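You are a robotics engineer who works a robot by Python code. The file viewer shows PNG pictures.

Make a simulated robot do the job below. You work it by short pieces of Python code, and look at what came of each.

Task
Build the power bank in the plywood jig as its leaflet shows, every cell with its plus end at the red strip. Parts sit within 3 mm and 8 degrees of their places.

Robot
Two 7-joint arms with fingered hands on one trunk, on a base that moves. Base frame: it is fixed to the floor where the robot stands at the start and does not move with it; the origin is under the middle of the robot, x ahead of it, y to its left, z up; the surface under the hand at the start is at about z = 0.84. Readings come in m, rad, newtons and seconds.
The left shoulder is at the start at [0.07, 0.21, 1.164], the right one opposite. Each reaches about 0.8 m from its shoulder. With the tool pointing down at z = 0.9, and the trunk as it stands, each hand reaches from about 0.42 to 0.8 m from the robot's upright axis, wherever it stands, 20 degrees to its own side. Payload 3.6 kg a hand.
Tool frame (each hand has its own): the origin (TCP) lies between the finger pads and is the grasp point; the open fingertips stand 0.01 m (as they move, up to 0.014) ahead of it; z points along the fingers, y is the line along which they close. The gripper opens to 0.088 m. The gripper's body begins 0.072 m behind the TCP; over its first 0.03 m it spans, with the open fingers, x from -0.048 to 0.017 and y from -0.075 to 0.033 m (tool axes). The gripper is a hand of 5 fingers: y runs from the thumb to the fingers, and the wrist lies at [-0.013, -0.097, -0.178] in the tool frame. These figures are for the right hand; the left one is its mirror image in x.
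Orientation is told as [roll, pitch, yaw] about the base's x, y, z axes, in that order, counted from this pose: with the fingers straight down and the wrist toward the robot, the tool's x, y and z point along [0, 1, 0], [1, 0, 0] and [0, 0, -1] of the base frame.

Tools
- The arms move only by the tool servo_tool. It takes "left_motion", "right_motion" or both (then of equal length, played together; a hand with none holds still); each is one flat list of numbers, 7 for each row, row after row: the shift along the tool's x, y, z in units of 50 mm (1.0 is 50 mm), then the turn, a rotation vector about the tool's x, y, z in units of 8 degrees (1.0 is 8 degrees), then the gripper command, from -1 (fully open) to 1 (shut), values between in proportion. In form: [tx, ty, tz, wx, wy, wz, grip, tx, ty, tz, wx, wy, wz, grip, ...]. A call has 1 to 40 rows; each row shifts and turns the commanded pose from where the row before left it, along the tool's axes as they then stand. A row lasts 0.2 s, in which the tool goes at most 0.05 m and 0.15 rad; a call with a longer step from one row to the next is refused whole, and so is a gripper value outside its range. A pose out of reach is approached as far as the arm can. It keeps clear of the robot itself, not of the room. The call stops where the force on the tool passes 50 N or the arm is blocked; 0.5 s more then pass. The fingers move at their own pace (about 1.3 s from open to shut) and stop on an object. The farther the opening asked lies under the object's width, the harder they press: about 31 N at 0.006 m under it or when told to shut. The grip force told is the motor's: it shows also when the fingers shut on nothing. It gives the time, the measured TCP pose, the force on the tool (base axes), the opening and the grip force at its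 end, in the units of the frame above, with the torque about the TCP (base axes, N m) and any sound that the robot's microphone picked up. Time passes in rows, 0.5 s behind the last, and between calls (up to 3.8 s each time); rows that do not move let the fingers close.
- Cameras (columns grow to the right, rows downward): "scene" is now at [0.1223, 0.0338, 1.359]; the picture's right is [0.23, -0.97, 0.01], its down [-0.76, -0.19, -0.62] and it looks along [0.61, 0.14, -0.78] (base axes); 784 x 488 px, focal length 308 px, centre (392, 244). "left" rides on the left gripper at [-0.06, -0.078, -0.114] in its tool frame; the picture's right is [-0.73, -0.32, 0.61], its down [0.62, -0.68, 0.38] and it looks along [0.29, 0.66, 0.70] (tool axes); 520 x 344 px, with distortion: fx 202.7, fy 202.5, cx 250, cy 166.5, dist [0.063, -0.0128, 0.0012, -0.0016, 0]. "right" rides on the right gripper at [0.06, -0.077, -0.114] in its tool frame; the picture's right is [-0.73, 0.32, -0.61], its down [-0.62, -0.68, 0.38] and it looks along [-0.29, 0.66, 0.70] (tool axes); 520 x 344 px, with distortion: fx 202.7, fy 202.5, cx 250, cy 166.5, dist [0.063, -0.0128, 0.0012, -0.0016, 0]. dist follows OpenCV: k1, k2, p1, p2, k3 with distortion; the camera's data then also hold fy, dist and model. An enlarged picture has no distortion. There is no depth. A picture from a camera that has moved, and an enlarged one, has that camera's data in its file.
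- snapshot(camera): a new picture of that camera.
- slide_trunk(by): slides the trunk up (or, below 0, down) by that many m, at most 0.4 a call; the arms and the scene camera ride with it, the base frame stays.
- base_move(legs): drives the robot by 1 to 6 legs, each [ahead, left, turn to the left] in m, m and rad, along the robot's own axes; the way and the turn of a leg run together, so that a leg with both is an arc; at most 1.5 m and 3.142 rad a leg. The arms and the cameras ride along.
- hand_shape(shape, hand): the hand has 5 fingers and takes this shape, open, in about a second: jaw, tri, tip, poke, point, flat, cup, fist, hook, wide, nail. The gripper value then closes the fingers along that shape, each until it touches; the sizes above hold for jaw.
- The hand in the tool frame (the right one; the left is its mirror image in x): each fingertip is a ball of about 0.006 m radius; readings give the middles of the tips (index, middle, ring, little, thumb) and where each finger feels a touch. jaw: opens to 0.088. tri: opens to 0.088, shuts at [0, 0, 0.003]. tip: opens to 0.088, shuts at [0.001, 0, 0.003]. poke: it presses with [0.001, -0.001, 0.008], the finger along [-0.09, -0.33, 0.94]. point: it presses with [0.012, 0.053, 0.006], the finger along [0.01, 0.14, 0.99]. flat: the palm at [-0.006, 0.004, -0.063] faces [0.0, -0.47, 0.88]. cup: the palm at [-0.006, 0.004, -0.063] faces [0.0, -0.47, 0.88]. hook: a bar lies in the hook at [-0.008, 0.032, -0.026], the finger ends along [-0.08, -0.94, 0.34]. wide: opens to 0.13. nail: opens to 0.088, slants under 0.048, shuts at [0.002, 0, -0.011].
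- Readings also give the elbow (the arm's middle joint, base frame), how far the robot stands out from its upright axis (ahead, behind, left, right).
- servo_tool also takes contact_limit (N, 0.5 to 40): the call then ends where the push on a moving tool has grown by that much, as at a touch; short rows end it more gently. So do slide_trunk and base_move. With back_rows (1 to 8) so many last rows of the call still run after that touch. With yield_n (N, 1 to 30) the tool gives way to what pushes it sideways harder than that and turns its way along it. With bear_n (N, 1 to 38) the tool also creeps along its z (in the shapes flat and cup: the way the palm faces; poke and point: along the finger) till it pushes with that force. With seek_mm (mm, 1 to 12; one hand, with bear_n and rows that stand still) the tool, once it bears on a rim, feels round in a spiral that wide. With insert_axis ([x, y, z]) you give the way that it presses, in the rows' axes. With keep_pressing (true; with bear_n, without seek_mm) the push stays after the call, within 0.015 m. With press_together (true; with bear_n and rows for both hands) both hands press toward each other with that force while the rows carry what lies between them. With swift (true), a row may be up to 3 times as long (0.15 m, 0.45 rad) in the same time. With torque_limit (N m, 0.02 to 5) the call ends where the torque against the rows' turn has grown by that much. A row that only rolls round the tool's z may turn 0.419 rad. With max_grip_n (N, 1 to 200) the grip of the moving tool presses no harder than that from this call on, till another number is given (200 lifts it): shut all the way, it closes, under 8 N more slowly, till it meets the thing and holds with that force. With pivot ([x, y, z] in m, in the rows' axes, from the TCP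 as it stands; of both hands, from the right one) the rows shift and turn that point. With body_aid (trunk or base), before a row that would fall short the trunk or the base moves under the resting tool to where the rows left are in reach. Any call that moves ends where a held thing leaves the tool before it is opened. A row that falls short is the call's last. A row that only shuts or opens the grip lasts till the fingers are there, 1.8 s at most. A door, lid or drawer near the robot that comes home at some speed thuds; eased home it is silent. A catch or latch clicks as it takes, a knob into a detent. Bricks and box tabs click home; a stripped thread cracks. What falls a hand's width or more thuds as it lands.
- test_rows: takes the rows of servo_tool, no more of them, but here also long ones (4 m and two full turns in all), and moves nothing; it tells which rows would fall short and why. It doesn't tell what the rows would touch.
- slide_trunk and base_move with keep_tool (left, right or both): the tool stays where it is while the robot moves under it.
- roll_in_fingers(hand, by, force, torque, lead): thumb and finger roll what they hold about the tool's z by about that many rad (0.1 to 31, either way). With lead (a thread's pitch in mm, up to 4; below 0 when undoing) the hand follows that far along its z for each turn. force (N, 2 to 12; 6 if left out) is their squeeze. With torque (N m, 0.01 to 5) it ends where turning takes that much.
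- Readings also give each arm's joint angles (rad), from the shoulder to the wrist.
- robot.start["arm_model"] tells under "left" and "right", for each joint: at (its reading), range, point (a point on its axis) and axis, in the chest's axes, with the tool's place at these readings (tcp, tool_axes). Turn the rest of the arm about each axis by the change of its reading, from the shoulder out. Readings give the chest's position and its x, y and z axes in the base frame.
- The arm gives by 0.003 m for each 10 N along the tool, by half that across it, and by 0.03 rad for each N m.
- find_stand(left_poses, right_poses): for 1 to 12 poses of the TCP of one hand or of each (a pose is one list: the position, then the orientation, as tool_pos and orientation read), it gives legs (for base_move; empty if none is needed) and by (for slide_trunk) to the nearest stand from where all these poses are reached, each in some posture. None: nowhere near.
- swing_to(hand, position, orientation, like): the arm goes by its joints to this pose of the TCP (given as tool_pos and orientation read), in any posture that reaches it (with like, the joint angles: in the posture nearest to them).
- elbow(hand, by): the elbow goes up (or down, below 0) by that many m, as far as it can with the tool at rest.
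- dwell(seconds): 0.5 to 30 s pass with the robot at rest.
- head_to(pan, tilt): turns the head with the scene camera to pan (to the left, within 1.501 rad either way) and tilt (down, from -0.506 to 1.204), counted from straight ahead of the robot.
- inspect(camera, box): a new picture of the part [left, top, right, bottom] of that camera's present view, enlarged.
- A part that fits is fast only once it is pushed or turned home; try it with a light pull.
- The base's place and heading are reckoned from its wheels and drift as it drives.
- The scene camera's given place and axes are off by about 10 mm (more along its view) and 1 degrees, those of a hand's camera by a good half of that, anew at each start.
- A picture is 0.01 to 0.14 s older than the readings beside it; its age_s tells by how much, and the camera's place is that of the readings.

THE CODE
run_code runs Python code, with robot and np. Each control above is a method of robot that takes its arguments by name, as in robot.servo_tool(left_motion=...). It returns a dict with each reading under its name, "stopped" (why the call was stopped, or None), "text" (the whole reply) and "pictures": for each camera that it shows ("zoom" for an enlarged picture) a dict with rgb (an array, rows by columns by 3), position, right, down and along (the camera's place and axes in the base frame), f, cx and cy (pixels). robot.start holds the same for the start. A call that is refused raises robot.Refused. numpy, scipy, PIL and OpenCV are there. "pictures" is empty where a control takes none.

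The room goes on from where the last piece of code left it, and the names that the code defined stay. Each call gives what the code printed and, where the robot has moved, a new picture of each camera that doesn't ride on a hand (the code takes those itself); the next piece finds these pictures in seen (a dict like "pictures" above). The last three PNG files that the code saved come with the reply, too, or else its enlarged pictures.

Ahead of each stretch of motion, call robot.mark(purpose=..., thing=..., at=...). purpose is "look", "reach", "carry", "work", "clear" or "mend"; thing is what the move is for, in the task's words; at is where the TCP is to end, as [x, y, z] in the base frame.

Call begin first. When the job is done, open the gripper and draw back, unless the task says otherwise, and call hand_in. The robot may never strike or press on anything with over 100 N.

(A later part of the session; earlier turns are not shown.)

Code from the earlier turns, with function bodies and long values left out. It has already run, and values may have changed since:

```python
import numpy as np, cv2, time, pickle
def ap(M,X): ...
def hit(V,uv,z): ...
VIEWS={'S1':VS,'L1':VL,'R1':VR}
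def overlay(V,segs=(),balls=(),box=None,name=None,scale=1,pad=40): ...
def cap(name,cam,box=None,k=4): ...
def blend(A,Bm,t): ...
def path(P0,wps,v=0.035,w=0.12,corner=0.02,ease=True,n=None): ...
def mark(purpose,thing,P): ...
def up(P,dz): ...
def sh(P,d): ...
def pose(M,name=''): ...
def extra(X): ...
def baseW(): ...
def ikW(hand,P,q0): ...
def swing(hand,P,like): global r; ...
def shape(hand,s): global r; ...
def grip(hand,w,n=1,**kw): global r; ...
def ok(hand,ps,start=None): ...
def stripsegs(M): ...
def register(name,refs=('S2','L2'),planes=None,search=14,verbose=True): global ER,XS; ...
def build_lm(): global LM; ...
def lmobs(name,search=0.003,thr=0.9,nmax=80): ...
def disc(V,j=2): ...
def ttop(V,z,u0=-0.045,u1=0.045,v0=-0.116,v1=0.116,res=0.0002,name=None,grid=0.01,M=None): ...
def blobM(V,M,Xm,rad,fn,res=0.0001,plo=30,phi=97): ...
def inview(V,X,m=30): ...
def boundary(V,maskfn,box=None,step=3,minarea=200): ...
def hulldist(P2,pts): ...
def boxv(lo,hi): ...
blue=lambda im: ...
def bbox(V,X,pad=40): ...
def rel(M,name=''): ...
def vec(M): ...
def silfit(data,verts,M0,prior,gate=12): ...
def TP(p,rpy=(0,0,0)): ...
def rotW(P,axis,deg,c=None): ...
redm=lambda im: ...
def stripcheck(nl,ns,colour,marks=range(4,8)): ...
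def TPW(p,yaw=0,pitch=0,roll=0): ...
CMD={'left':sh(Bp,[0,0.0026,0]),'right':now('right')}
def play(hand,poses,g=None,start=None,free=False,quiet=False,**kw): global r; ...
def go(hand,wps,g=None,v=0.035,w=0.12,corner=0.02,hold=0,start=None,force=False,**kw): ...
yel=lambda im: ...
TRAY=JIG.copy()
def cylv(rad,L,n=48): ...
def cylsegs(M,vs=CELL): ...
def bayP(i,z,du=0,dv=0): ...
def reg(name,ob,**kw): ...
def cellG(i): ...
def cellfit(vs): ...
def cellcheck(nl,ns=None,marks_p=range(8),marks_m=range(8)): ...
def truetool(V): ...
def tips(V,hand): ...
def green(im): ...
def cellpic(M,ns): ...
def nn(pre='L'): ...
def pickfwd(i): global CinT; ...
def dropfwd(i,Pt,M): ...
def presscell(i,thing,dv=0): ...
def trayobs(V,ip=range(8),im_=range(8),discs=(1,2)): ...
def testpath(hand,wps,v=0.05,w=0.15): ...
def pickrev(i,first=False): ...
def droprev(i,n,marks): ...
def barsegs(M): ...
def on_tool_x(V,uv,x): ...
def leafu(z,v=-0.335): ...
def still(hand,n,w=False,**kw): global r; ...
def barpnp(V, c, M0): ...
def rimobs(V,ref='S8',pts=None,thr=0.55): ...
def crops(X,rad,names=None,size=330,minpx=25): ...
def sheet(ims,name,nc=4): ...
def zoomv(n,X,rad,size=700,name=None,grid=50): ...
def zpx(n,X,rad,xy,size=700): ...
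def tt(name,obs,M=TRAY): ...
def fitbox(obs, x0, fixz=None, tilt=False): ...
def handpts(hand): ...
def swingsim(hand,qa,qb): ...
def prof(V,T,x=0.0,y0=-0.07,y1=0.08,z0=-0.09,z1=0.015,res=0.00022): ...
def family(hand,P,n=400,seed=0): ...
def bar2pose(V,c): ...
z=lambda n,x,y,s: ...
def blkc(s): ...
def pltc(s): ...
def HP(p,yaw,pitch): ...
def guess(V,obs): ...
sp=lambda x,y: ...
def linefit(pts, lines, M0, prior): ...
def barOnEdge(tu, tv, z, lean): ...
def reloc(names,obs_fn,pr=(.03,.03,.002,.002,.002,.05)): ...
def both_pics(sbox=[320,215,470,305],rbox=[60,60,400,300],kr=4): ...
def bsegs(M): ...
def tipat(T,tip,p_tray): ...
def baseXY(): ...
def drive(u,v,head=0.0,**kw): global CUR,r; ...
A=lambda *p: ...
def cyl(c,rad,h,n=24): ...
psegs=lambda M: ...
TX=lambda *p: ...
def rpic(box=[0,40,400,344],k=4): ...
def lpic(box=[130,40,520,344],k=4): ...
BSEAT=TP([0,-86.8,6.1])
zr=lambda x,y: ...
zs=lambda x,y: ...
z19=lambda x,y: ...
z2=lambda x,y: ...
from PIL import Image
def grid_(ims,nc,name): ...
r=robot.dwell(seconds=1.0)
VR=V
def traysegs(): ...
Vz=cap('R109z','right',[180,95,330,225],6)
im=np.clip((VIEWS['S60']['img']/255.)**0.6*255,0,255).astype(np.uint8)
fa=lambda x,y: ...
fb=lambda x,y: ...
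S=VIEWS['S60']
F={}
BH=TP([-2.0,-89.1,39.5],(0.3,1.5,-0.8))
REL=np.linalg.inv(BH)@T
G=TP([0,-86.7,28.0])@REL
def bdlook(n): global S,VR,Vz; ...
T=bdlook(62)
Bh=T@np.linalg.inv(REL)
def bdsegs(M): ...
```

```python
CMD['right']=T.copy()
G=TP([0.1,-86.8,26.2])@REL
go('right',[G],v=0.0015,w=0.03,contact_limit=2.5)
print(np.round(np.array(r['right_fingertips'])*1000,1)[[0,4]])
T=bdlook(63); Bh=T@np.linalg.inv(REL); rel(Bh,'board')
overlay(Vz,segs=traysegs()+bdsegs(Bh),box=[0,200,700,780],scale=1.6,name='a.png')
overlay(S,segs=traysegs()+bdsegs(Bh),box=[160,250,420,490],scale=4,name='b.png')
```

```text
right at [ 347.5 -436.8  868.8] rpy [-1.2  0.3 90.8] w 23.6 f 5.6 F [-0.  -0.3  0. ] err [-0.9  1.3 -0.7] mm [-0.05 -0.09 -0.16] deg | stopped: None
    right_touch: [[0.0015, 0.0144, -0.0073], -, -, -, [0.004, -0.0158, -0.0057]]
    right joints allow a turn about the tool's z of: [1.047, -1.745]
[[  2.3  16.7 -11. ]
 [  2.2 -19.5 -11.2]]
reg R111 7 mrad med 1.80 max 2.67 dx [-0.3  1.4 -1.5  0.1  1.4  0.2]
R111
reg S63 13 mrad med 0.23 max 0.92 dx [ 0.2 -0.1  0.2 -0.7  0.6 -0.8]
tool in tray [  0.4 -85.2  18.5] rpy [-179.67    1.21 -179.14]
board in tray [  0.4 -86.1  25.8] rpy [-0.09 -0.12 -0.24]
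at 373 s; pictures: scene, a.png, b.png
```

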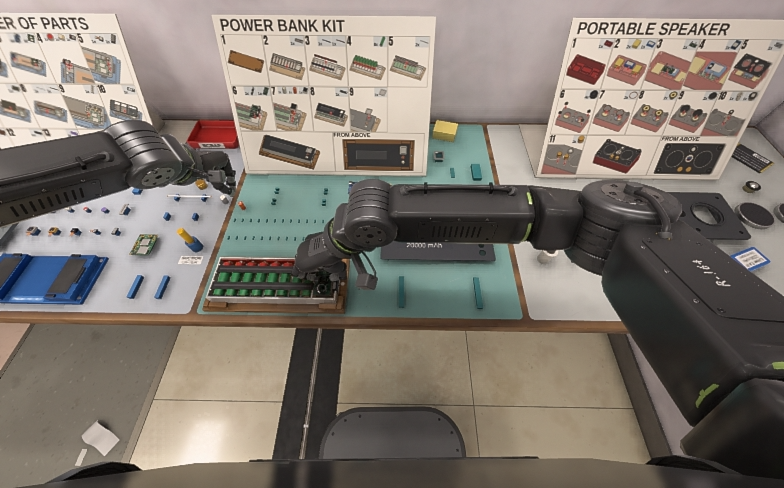

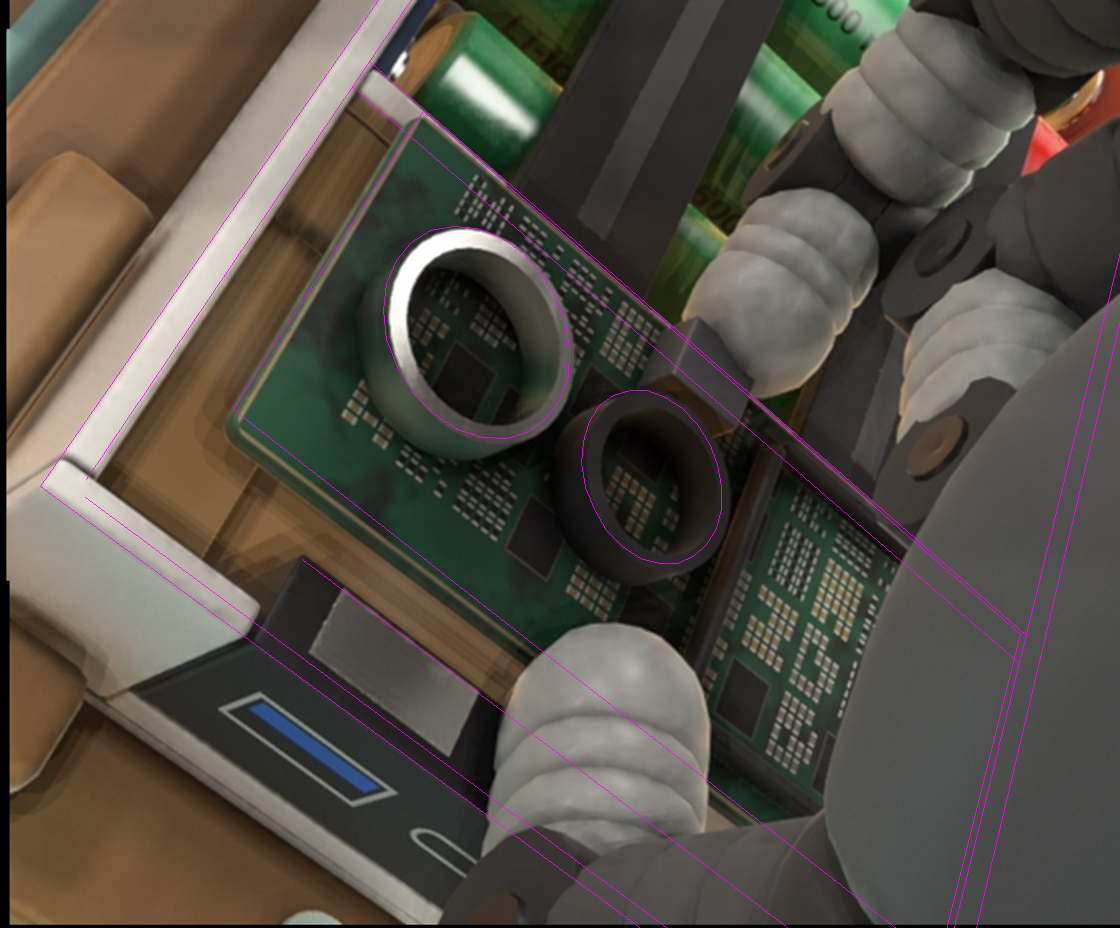

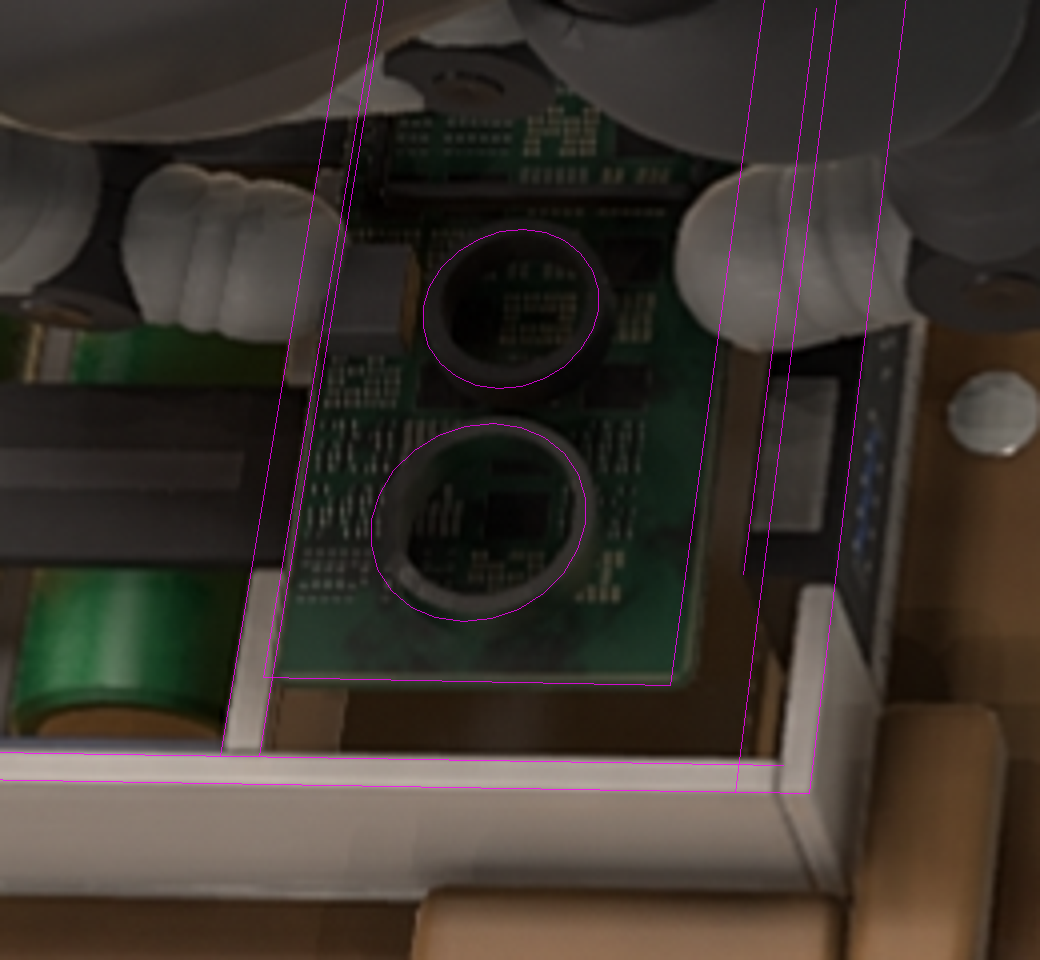

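```python
grip('right',0.036,1)
print([l for l in r['text'].split('\n') if 'heard' in l])
T=bdlook(64)
overlay(Vz,segs=traysegs()+bdsegs(BSEAT),box=[0,200,700,780],scale=1.6,name='a.png')
overlay(S,segs=traysegs()+bdsegs(BSEAT),box=[160,250,420,490],scale=4,name='b.png')
```

```text
right at [ 347.6 -437.   868.3] rpy [-1.2  0.3 90.8] w 37.6 f 0.2 F [ 0.8 -0.2  0.2] | stopped: None
    right joints allow a turn about the tool's z of: [1.047, -1.745]
    tips [[0.4, 24.4, -10.9], [-7.2, -3.1, -40.6], [-21.2, -6.6, -50.0], [-29.7, -6.8, -53.9], [0.6, -24.9, -12.1]]
[]
reg R112 5 mrad med 0.12 max 2.19 dx [-1.1  1.1 -1.6  0.5  0.   0.1]
R112
reg S64 13 mrad med 0.27 max 0.93 dx [ 0.2 -0.1  0.2 -0.7  0.6 -1. ]
tool in tray [  0.3 -85.6  18.6] rpy [-179.65    1.23 -179.11]
at 374 s; pictures: scene, a.png, b.png
```

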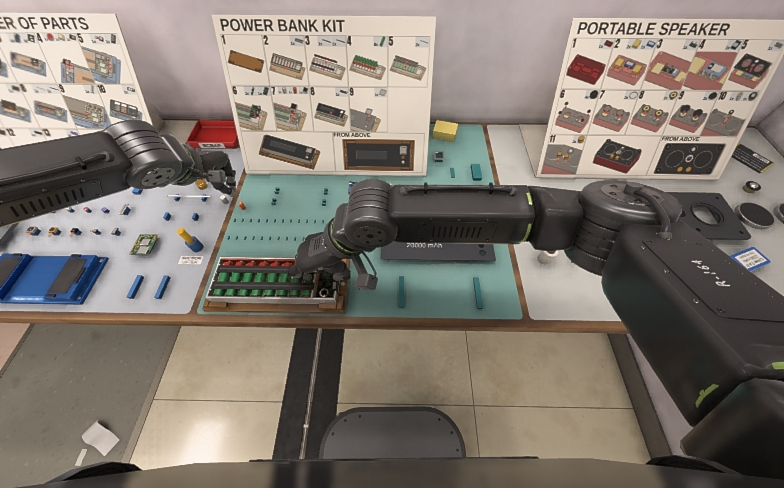

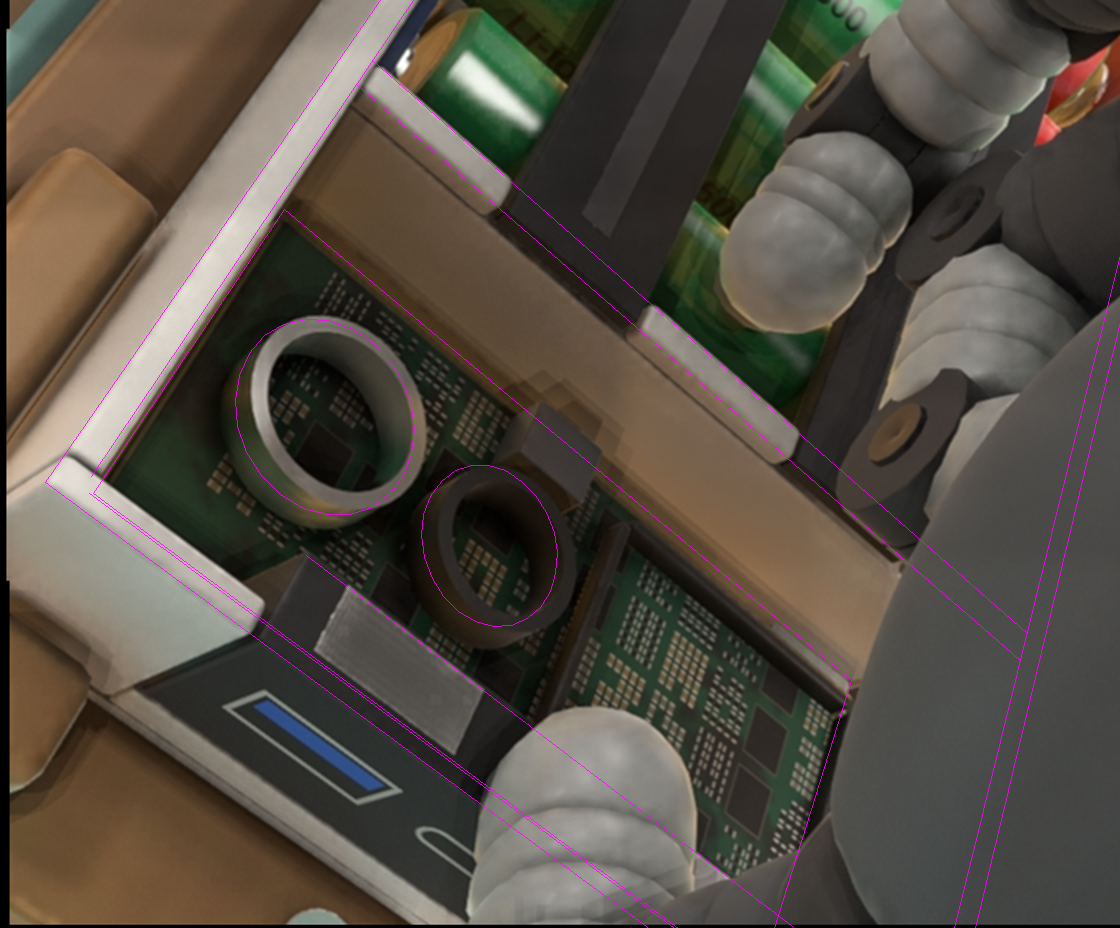

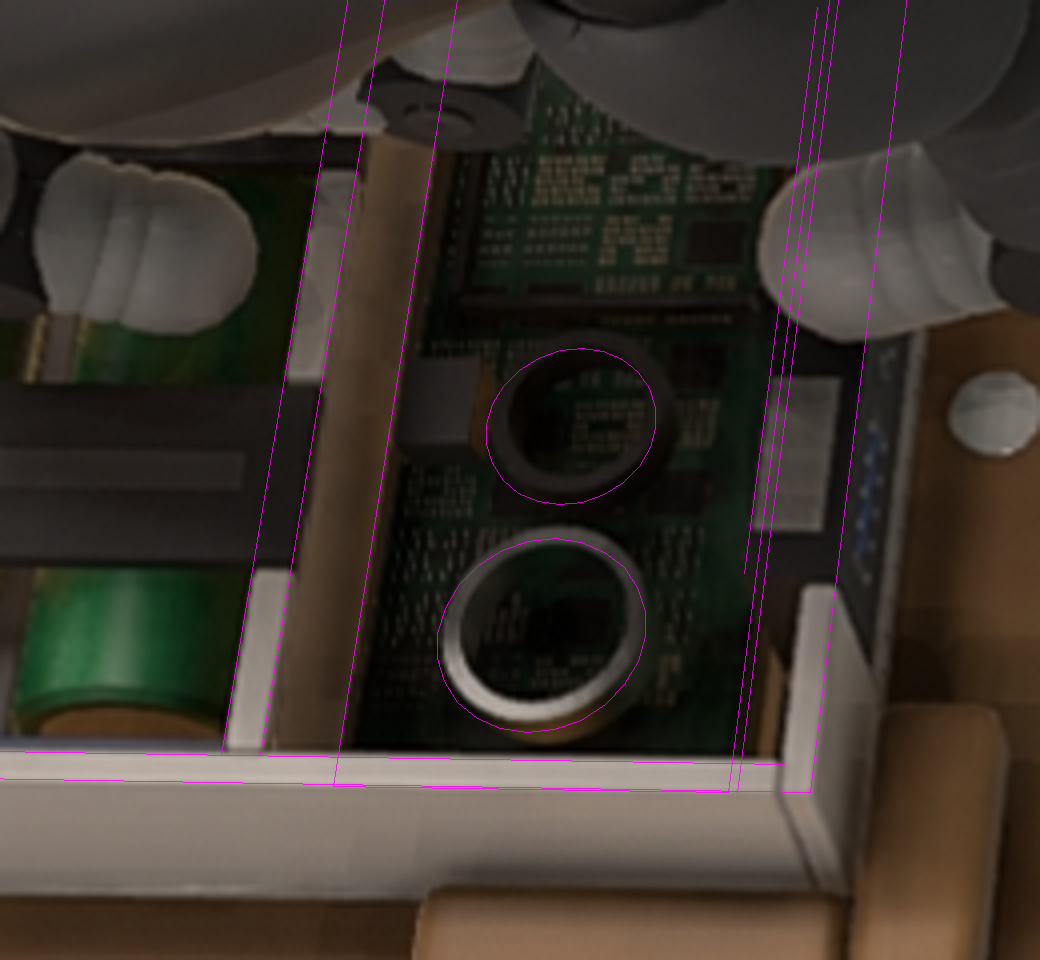

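```python
def gam(V,box,scale,name,g=0.6):
    im=np.clip((V['img']/255.)**g*255,0,255).astype(np.uint8)
    I=Image.fromarray(im).crop(box).resize((int((box[2]-box[0])*scale),int((box[3]-box[1])*scale)),Image.BICUBIC); I.save(name)
    return lambda x,y:np.array([box[0]+(x+.5)/scale-.5,box[1]+(y+.5)/scale-.5])
fa=gam(Vz,[40,300,580,780],2.5,'a.png'); fb=gam(S,[230,250,380,450],6,'b.png')
```

```text
at 374 s; pictures: a.png, b.png
```

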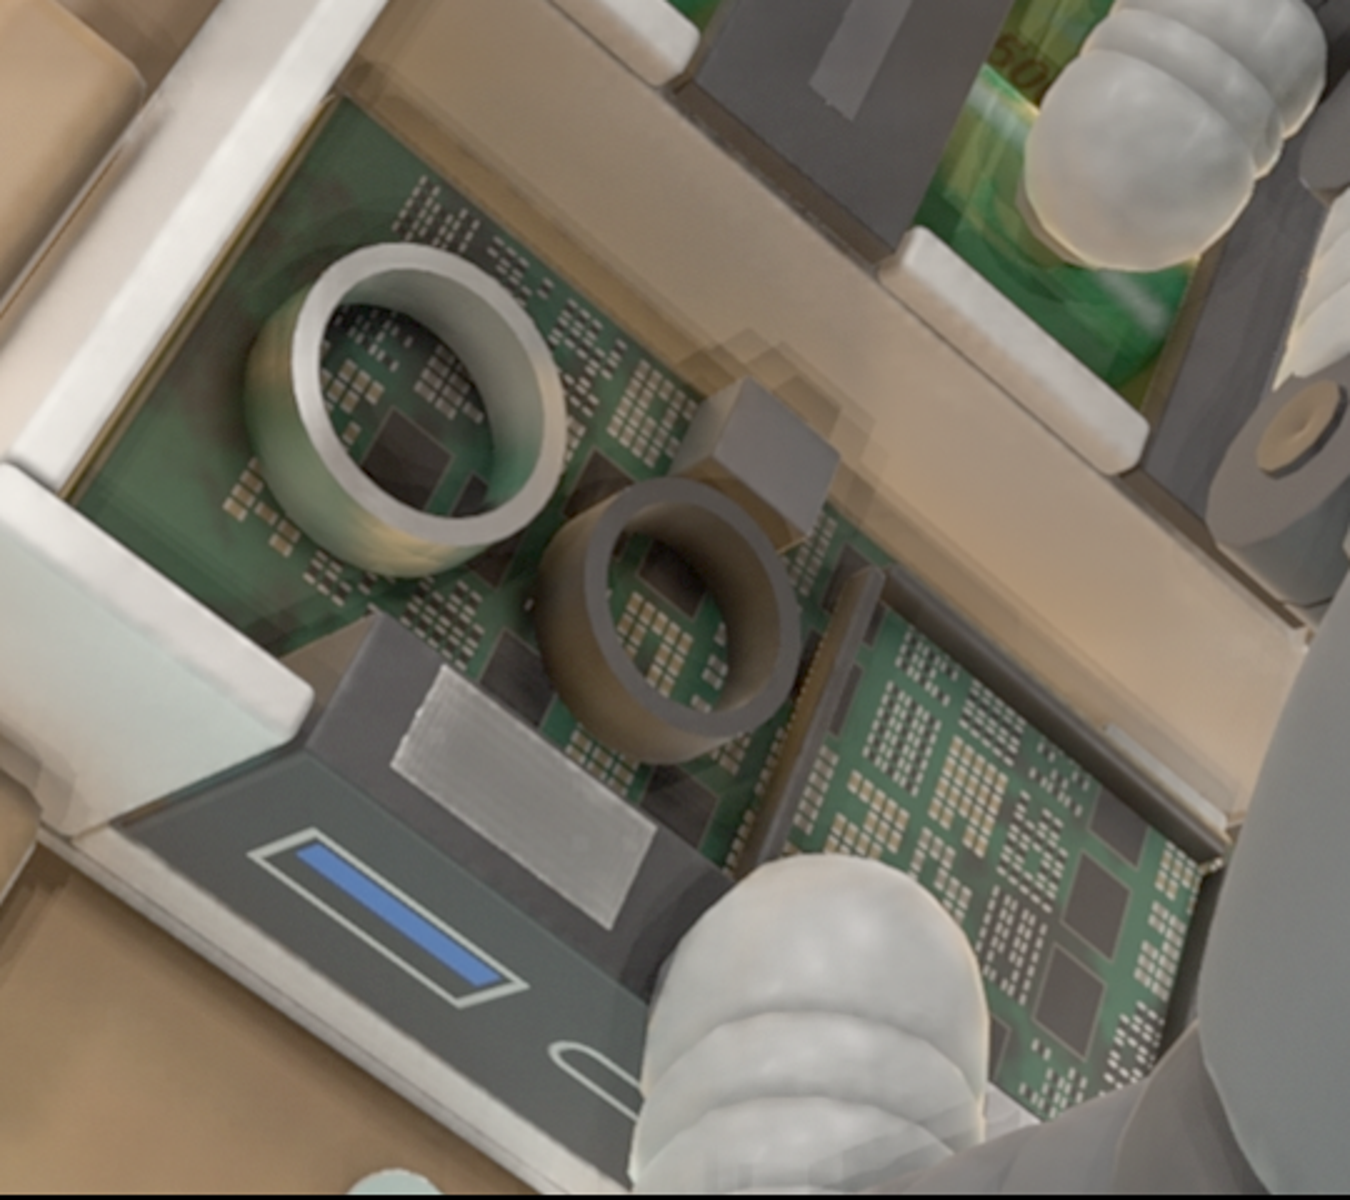

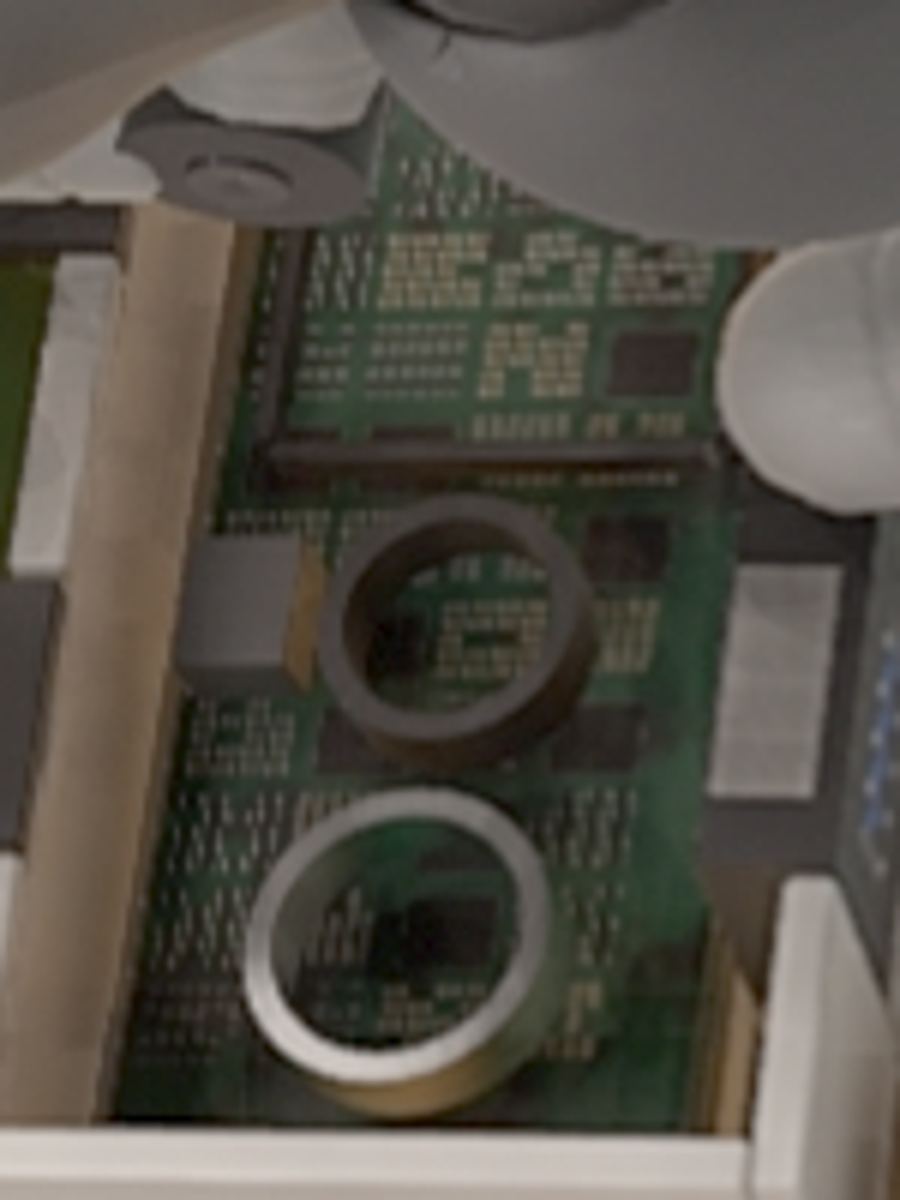

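```python
for nm,a,b in [('silver',(430,394),(399,939)),('black',(691,605),(451,616)),('indFL',(746,378),(177,668)),('indFR',(712,454),(283,668)),('indBR',(810,538),(301,535)),('sockFL',(872,572),(266,447)),('chipS',(406,459),(451,933))]:
    F[nm]=tt(nm,[(Vz,fa(*a)),(S,fb(*b))])
for nm,a in [('FL',(338,100)),('BL',(1222,850))]:
    for z in (6.1,7):
        print(nm,z,np.round(ap(np.linalg.inv(TRAY),hit(Vz,fa(*a),TX(0,0,z)[2]))*1000,1))
print([ (k) for k in robot.start.keys()])
```

```text
silver [-23.  -87.6  12.1] res [0.9 0.4]
black [ -6.1 -88.1  12.8] res [0.1 0.1]
indFL [ -8.4 -74.5  11.3] res [0.9 0.4]
indFR [ -8.5 -79.9  11.9] res [1.3 0.5]
indBR [ -1.1 -79.6  11.3] res [0.4 0.2]
sockFL [  5.1 -76.3   7.7] res [1.4 0.6]
chipS [-21.4 -89.4   9.3] res [0.6 0.2]
FL 6.1 [-33.  -73.6   6.1]
FL 7 [-33.2 -74.2   7. ]
BL 6.1 [ 33.6 -74.7   6.1]
BL 7 [ 32.9 -75.3   7. ]
['stopped', 'text', 'time_s', 'left_tool_pos', 'left_orientation', 'left_ft_force', 'left_wrist_torque', 'left_width', 'left_finger_force', 'left_shape', 'left_fingertips', 'left_joint angles', 'left_elbow', 'right_tool_pos', 'right_orientation', 'right_ft_force', 'right_wrist_torque', 'right_width', 'right_finger_force', 'right_shape', 'right_fingertips', 'right_joint angles', 'right_elbow', 'trunk travel left (down, up)', 'robot x, y, heading', 'stands out', 'chest position', 'chest axes', 'head pan, tilt', 'pictures', 'arm_model']
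at 374 s; pictures: none, as the robot has not moved
```

```python
CMD['right']=T.copy()
P=TPW([-5,-87,42],90)
mark('reach','green board',TPW([-5,-87,17],90))
go('right',[P],v=0.012)
shape('right','poke')
V=rpic(); T=truetool(V); rel(T,'tool'); print(np.round(ap(np.linalg.inv(TRAY),tips(V,'right'))*1000,1))
overlay(V,segs=traysegs()+bdsegs(BSEAT),balls=[(t,0.006) for t in tips(V,'right')],box=[600,350,1350,1000],scale=1.5,name='a.png')
S=cap('S65','scene',[260,205,400,320],6); S['dx']=VIEWS['S64']['dx']; overlay(S,segs=bdsegs(BSEAT),balls=[(t,0.006) for t in tips(V,'right')],box=[100,150,700,690],scale=2,name='b.png')
```

```text
right at [ 342.8 -437.6  892. ] rpy [ 0.1  0.  90.2] w 36.8 f 0.0 F [ 0.3 -0.2 -0.1] err [-0.5  1.6 -0.7] mm [-0.    0.13  0.37] deg | stopped: None
    right joints allow a turn about the tool's z of: [1.92, -1.745]
poke 0.0001 [[0.0026, 0.0006, 0.0031], [-0.0081, -0.0025, -0.0342], [-0.0215, -0.006, -0.0412], [-0.0333, -0.0069, -0.0467], [0.011, 0.0014, -0.03]]
reg R113 8 mrad med 0.15 max 1.33 dx [-0.6  1.  -1.6 -0.3  0.3  0.2]
R113
tool in tray [ -4.8 -87.8  41.5] rpy [ 180.     -0.2  -179.63]
[[ -7.4 -87.2  38.4]
 [  3.5 -90.2  75.7]
 [ 16.9 -93.6  82.6]
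 [ 28.7 -94.5  88.1]
 [-15.7 -86.4  71.6]]
at 377 s; pictures: scene, a.png, b.png
```

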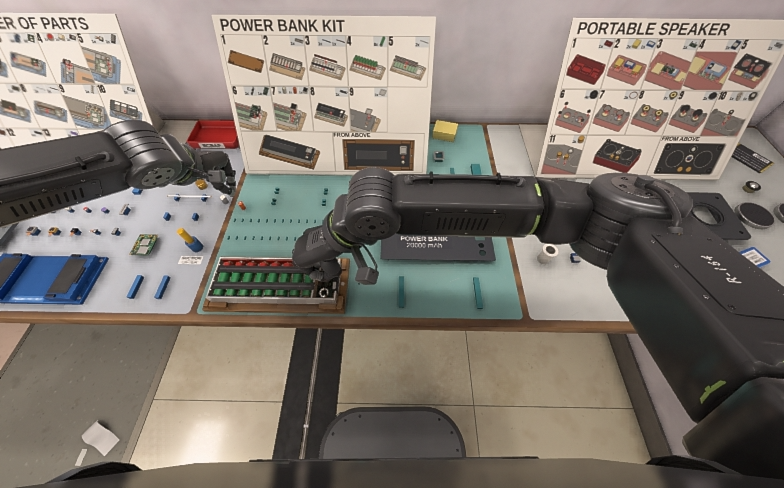

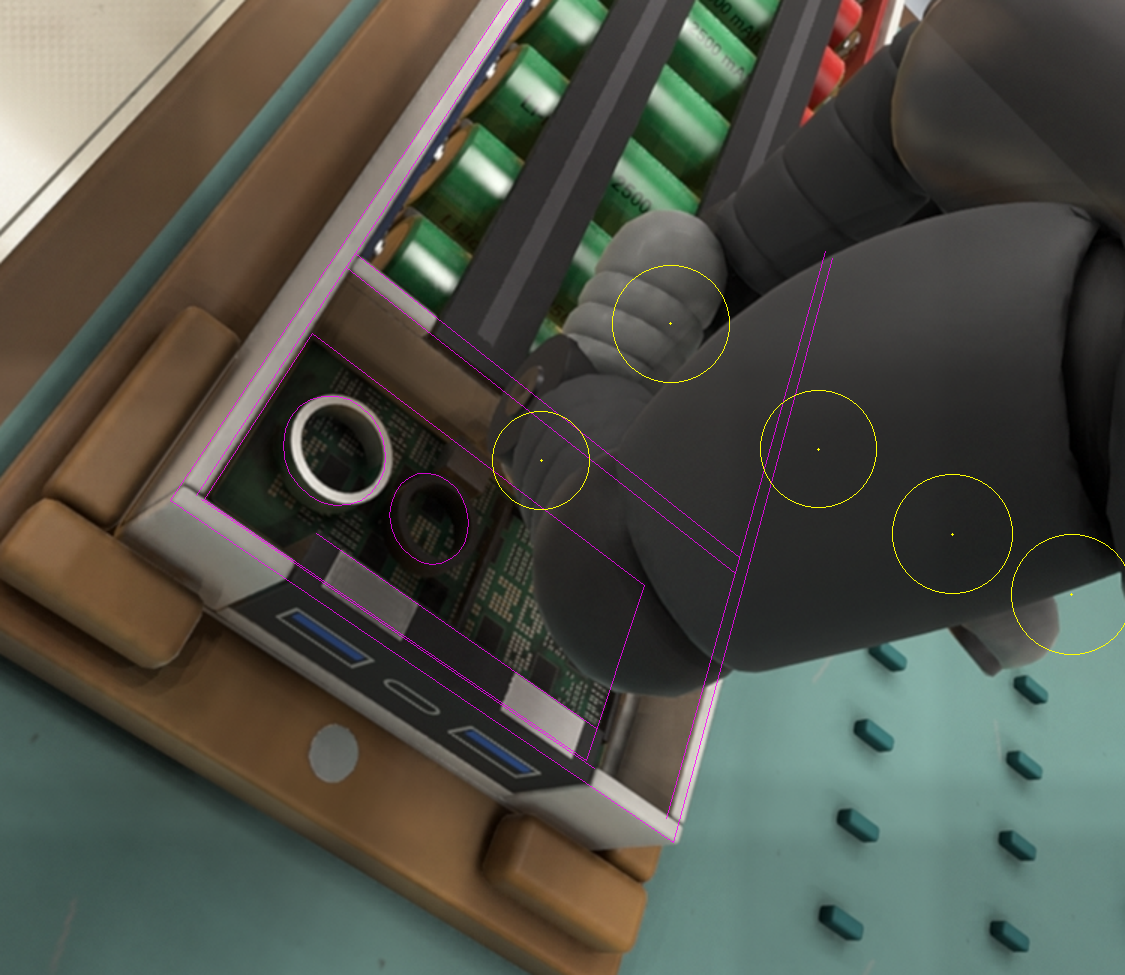

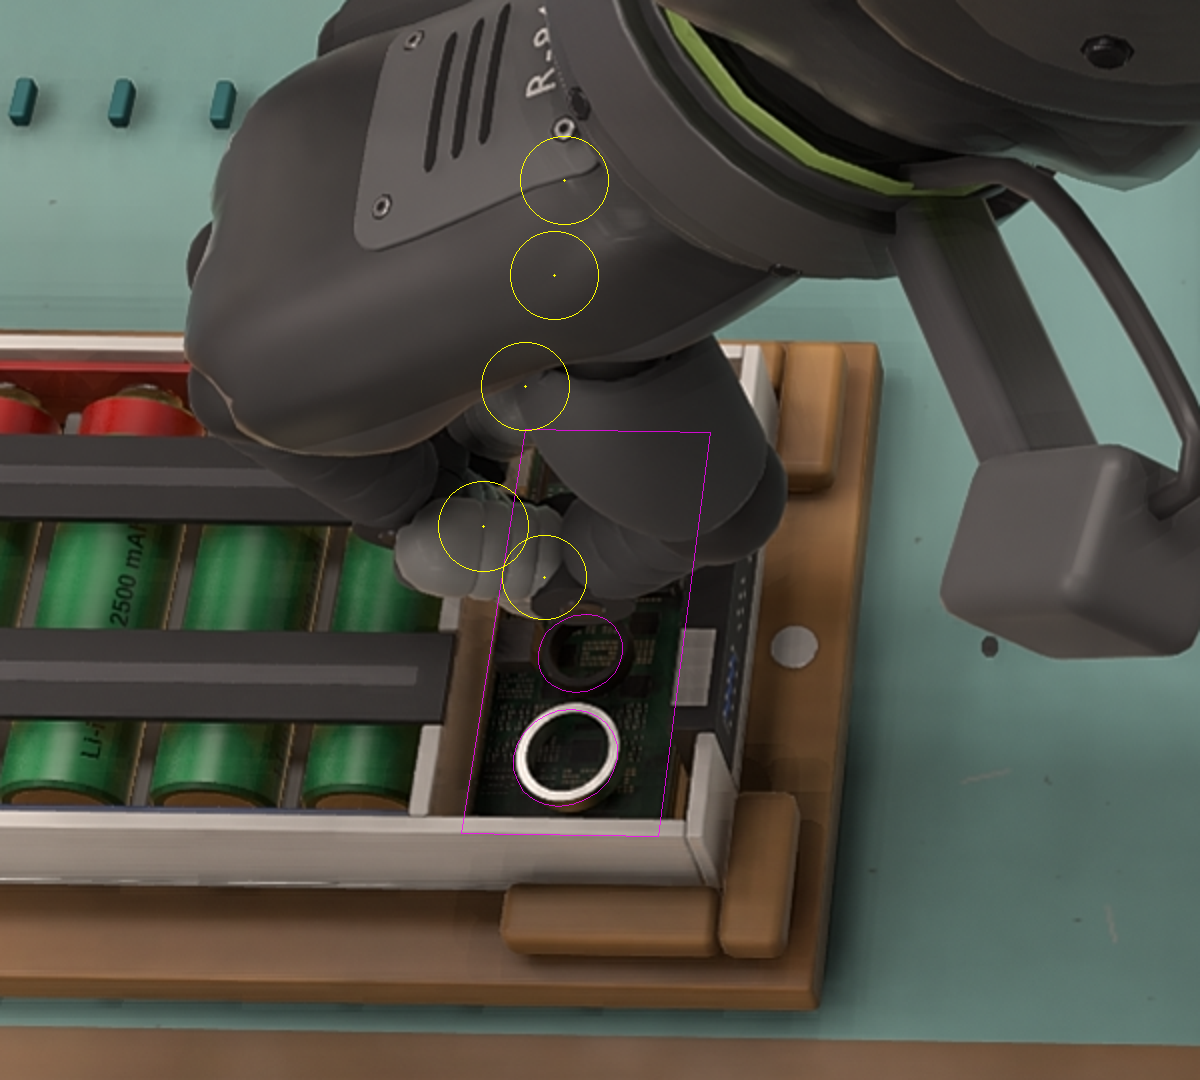

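```python
CMD['right']=T.copy()
tip=np.array(r['right_fingertips'][0])
Pa=tipat(TPW([0,0,0],90),tip,[-6.1,-87.6,20]); Pb=tipat(TPW([0,0,0],90),tip,[-6.1,-87.6,14.5])
mark('work','green board',Pb)
ps=path(CMD['right'],[Pa],0.005,0.05)+[blend(Pa,Pb,t) for t in np.linspace(0,1,7)[1:]]
play('right',ps,contact_limit=2.2)
print([l for l in r['text'].split('\n') if 'heard' in l])
def look2(n,box=[120,150,330,300]):
    global VR,Vz,S
    VR=rpic(); Vz=cap('Rz%d'%n,'right',[170,130,320,260],6); Vz['dx']=VR['dx'].copy()
    S=cap('S%d'%n,'scene',[190,170,520,335],6); reg('S%d'%n,lmobs('S%d'%n)+trayobs(S,(),(),(1,2)))
    S2=cap('S%dz'%n,'scene',[280,225,400,320],6); S2['dx']=S['dx'].copy(); S=S2
    T=truetool(VR); rel(T,'tool'); print('tip',np.round(ap(np.linalg.inv(TRAY),tips(VR,'right'))*1000,1)[0]); return T
T=look2(66)
overlay(Vz,segs=traysegs()+bdsegs(BSEAT),box=[0,150,700,780],scale=1.6,name='a.png')
overlay(S,segs=traysegs()+bdsegs(BSEAT),box=[160,250,420,490],scale=4,name='b.png')
```

```text
right at [ 344.5 -437.2  871.9] rpy [-0.2  0.1 89.8] w 0.1 f 0.0 F [ 0.8 -0.5  0.7] err [-0.2  3.3  3.6] mm [-0.12 -0.15 -0.09] deg | stopped: stopped in row 12 (right hand): the force on the tool changed by as much as was asked; the commanded pose now lies on the row's line, as far along as the tool got
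    right_touch: [[-0.0009, 0.0031, 0.008], -, -, -, -]
    right joints allow a turn about the tool's z of: [1.92, -1.745]
    stopped in row 12 (right hand): the force on the tool changed by as much as was asked; the commanded pose now lies on the row's line, as far along as the tool got
[]
reg R114 4 mrad med 1.86 max 3.52 dx [-0.5  1.4 -1.  -1.7  1.3  1.6]
R114
reg S66 14 mrad med 0.29 max 0.85 dx [ 0.2 -0.2  0.2 -0.7  0.5 -0.9]
tool in tray [ -3.  -86.9  21. ] rpy [-179.87    0.33  179.83]
tip [ -5.9 -86.5  18.4]
at 380 s; pictures: scene, a.png, b.png
```

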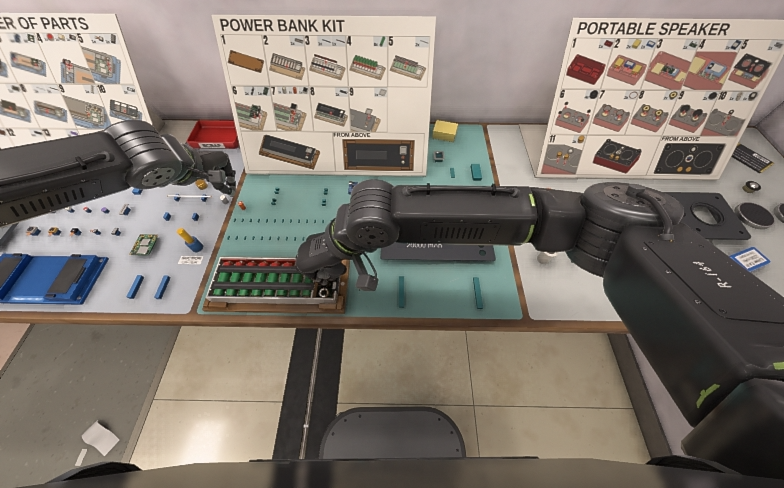

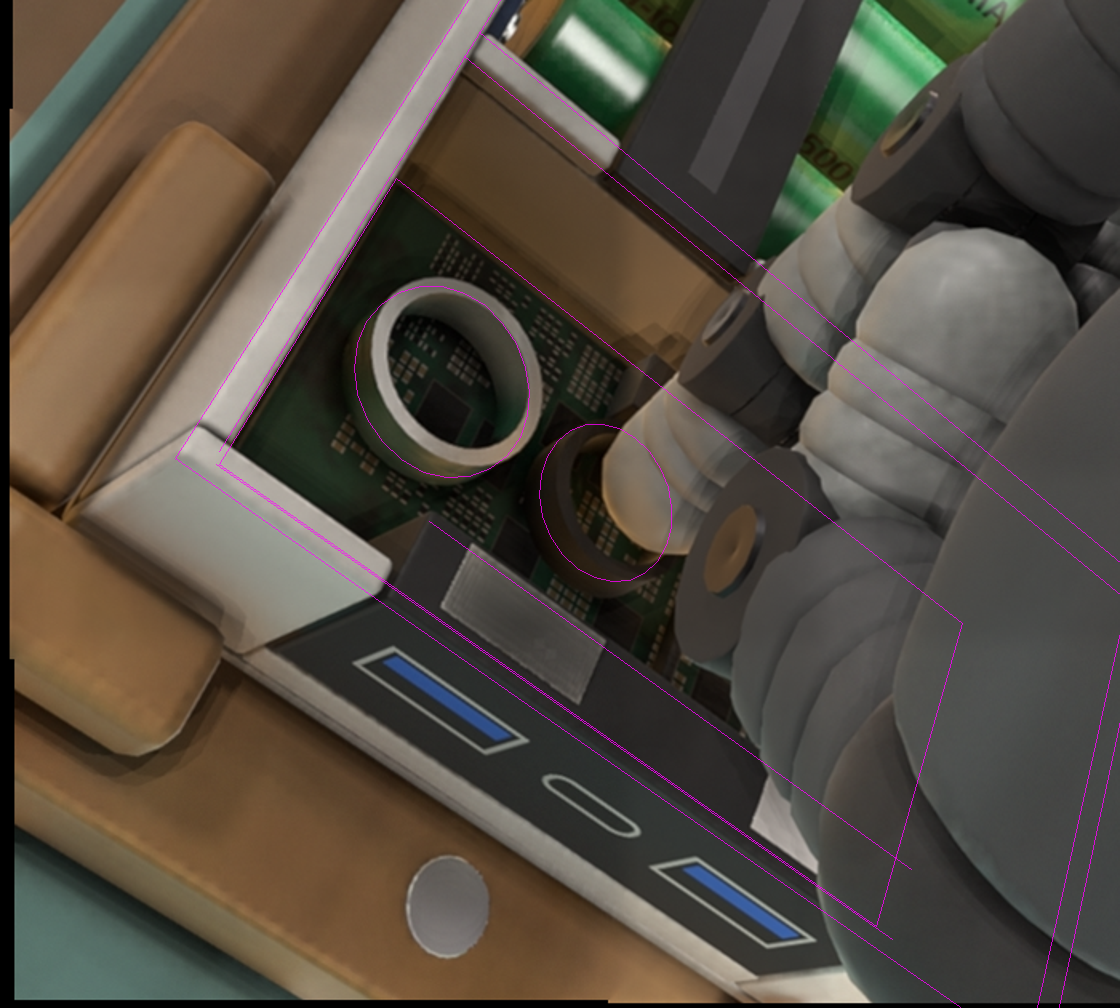

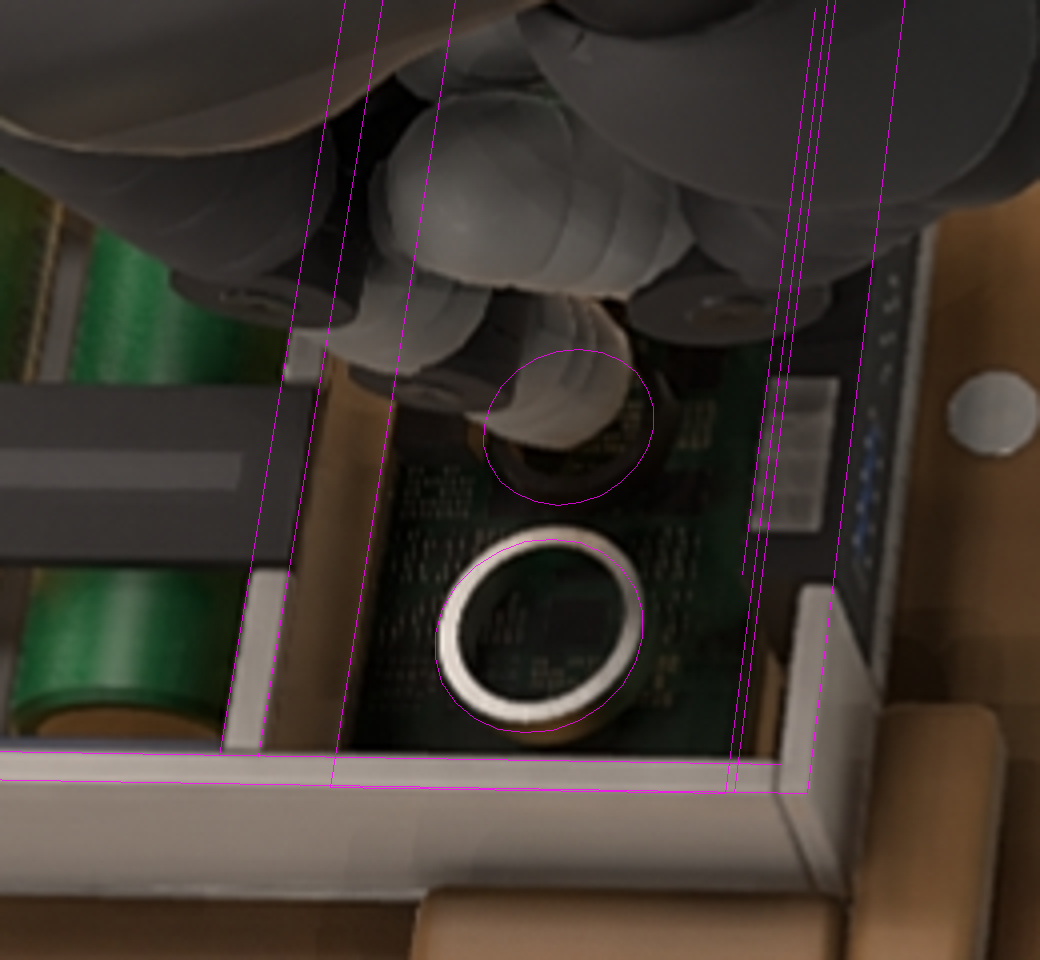

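```python
P0=CMD['right'].copy(); rel(P0,'cmd')
ps=[sh(P0,[-0.0003,0.0005,-0.0008]),sh(P0,[-0.0005,0.0013,-0.0014]),sh(P0,[-0.0005,0.0021,-0.0020]),sh(P0,[-0.0005,0.0028,-0.0026])]
play('right',ps+[ps[-1]]*2,contact_limit=7)
print([l for l in r['text'].split('\n') if 'heard' in l])
T=look2(67)
overlay(Vz,segs=traysegs()+bdsegs(BSEAT),box=[0,150,700,780],scale=1.6,name='a.png')
overlay(S,segs=traysegs()+bdsegs(BSEAT),box=[160,250,420,490],scale=4,name='b.png')
```

```text
cmd in tray [ -3.5 -88.2  21.3] rpy [180.   0. 180.]
right at [ 343.7 -435.2  868.6] rpy [-0.2  0.1 89.8] w 0.1 f 0.1 F [-0.4 -0.8  2.3] err [-0.6  2.5 -0.7] mm [-0.12 -0.15 -0.09] deg | stopped: None
    right_touch: [[0.004, 0.0033, 0.0069], -, -, -, -]
    right joints allow a turn about the tool's z of: [1.92, -1.745]
    heard: snap
['heard: snap']
reg R115 5 mrad med 0.09 max 2.27 dx [-0.2  1.  -0.8 -0.8  0.7  0.6]
R115
reg S67 15 mrad med 0.32 max 0.82 dx [ 0.3 -0.2  0.2 -0.6  0.5 -0.9]
tool in tray [ -4.1 -85.9  18.1] rpy [-179.77    0.28  179.86]
tip [ -5.5 -87.5  16.2]
at 381 s; pictures: scene, a.png, b.png
```

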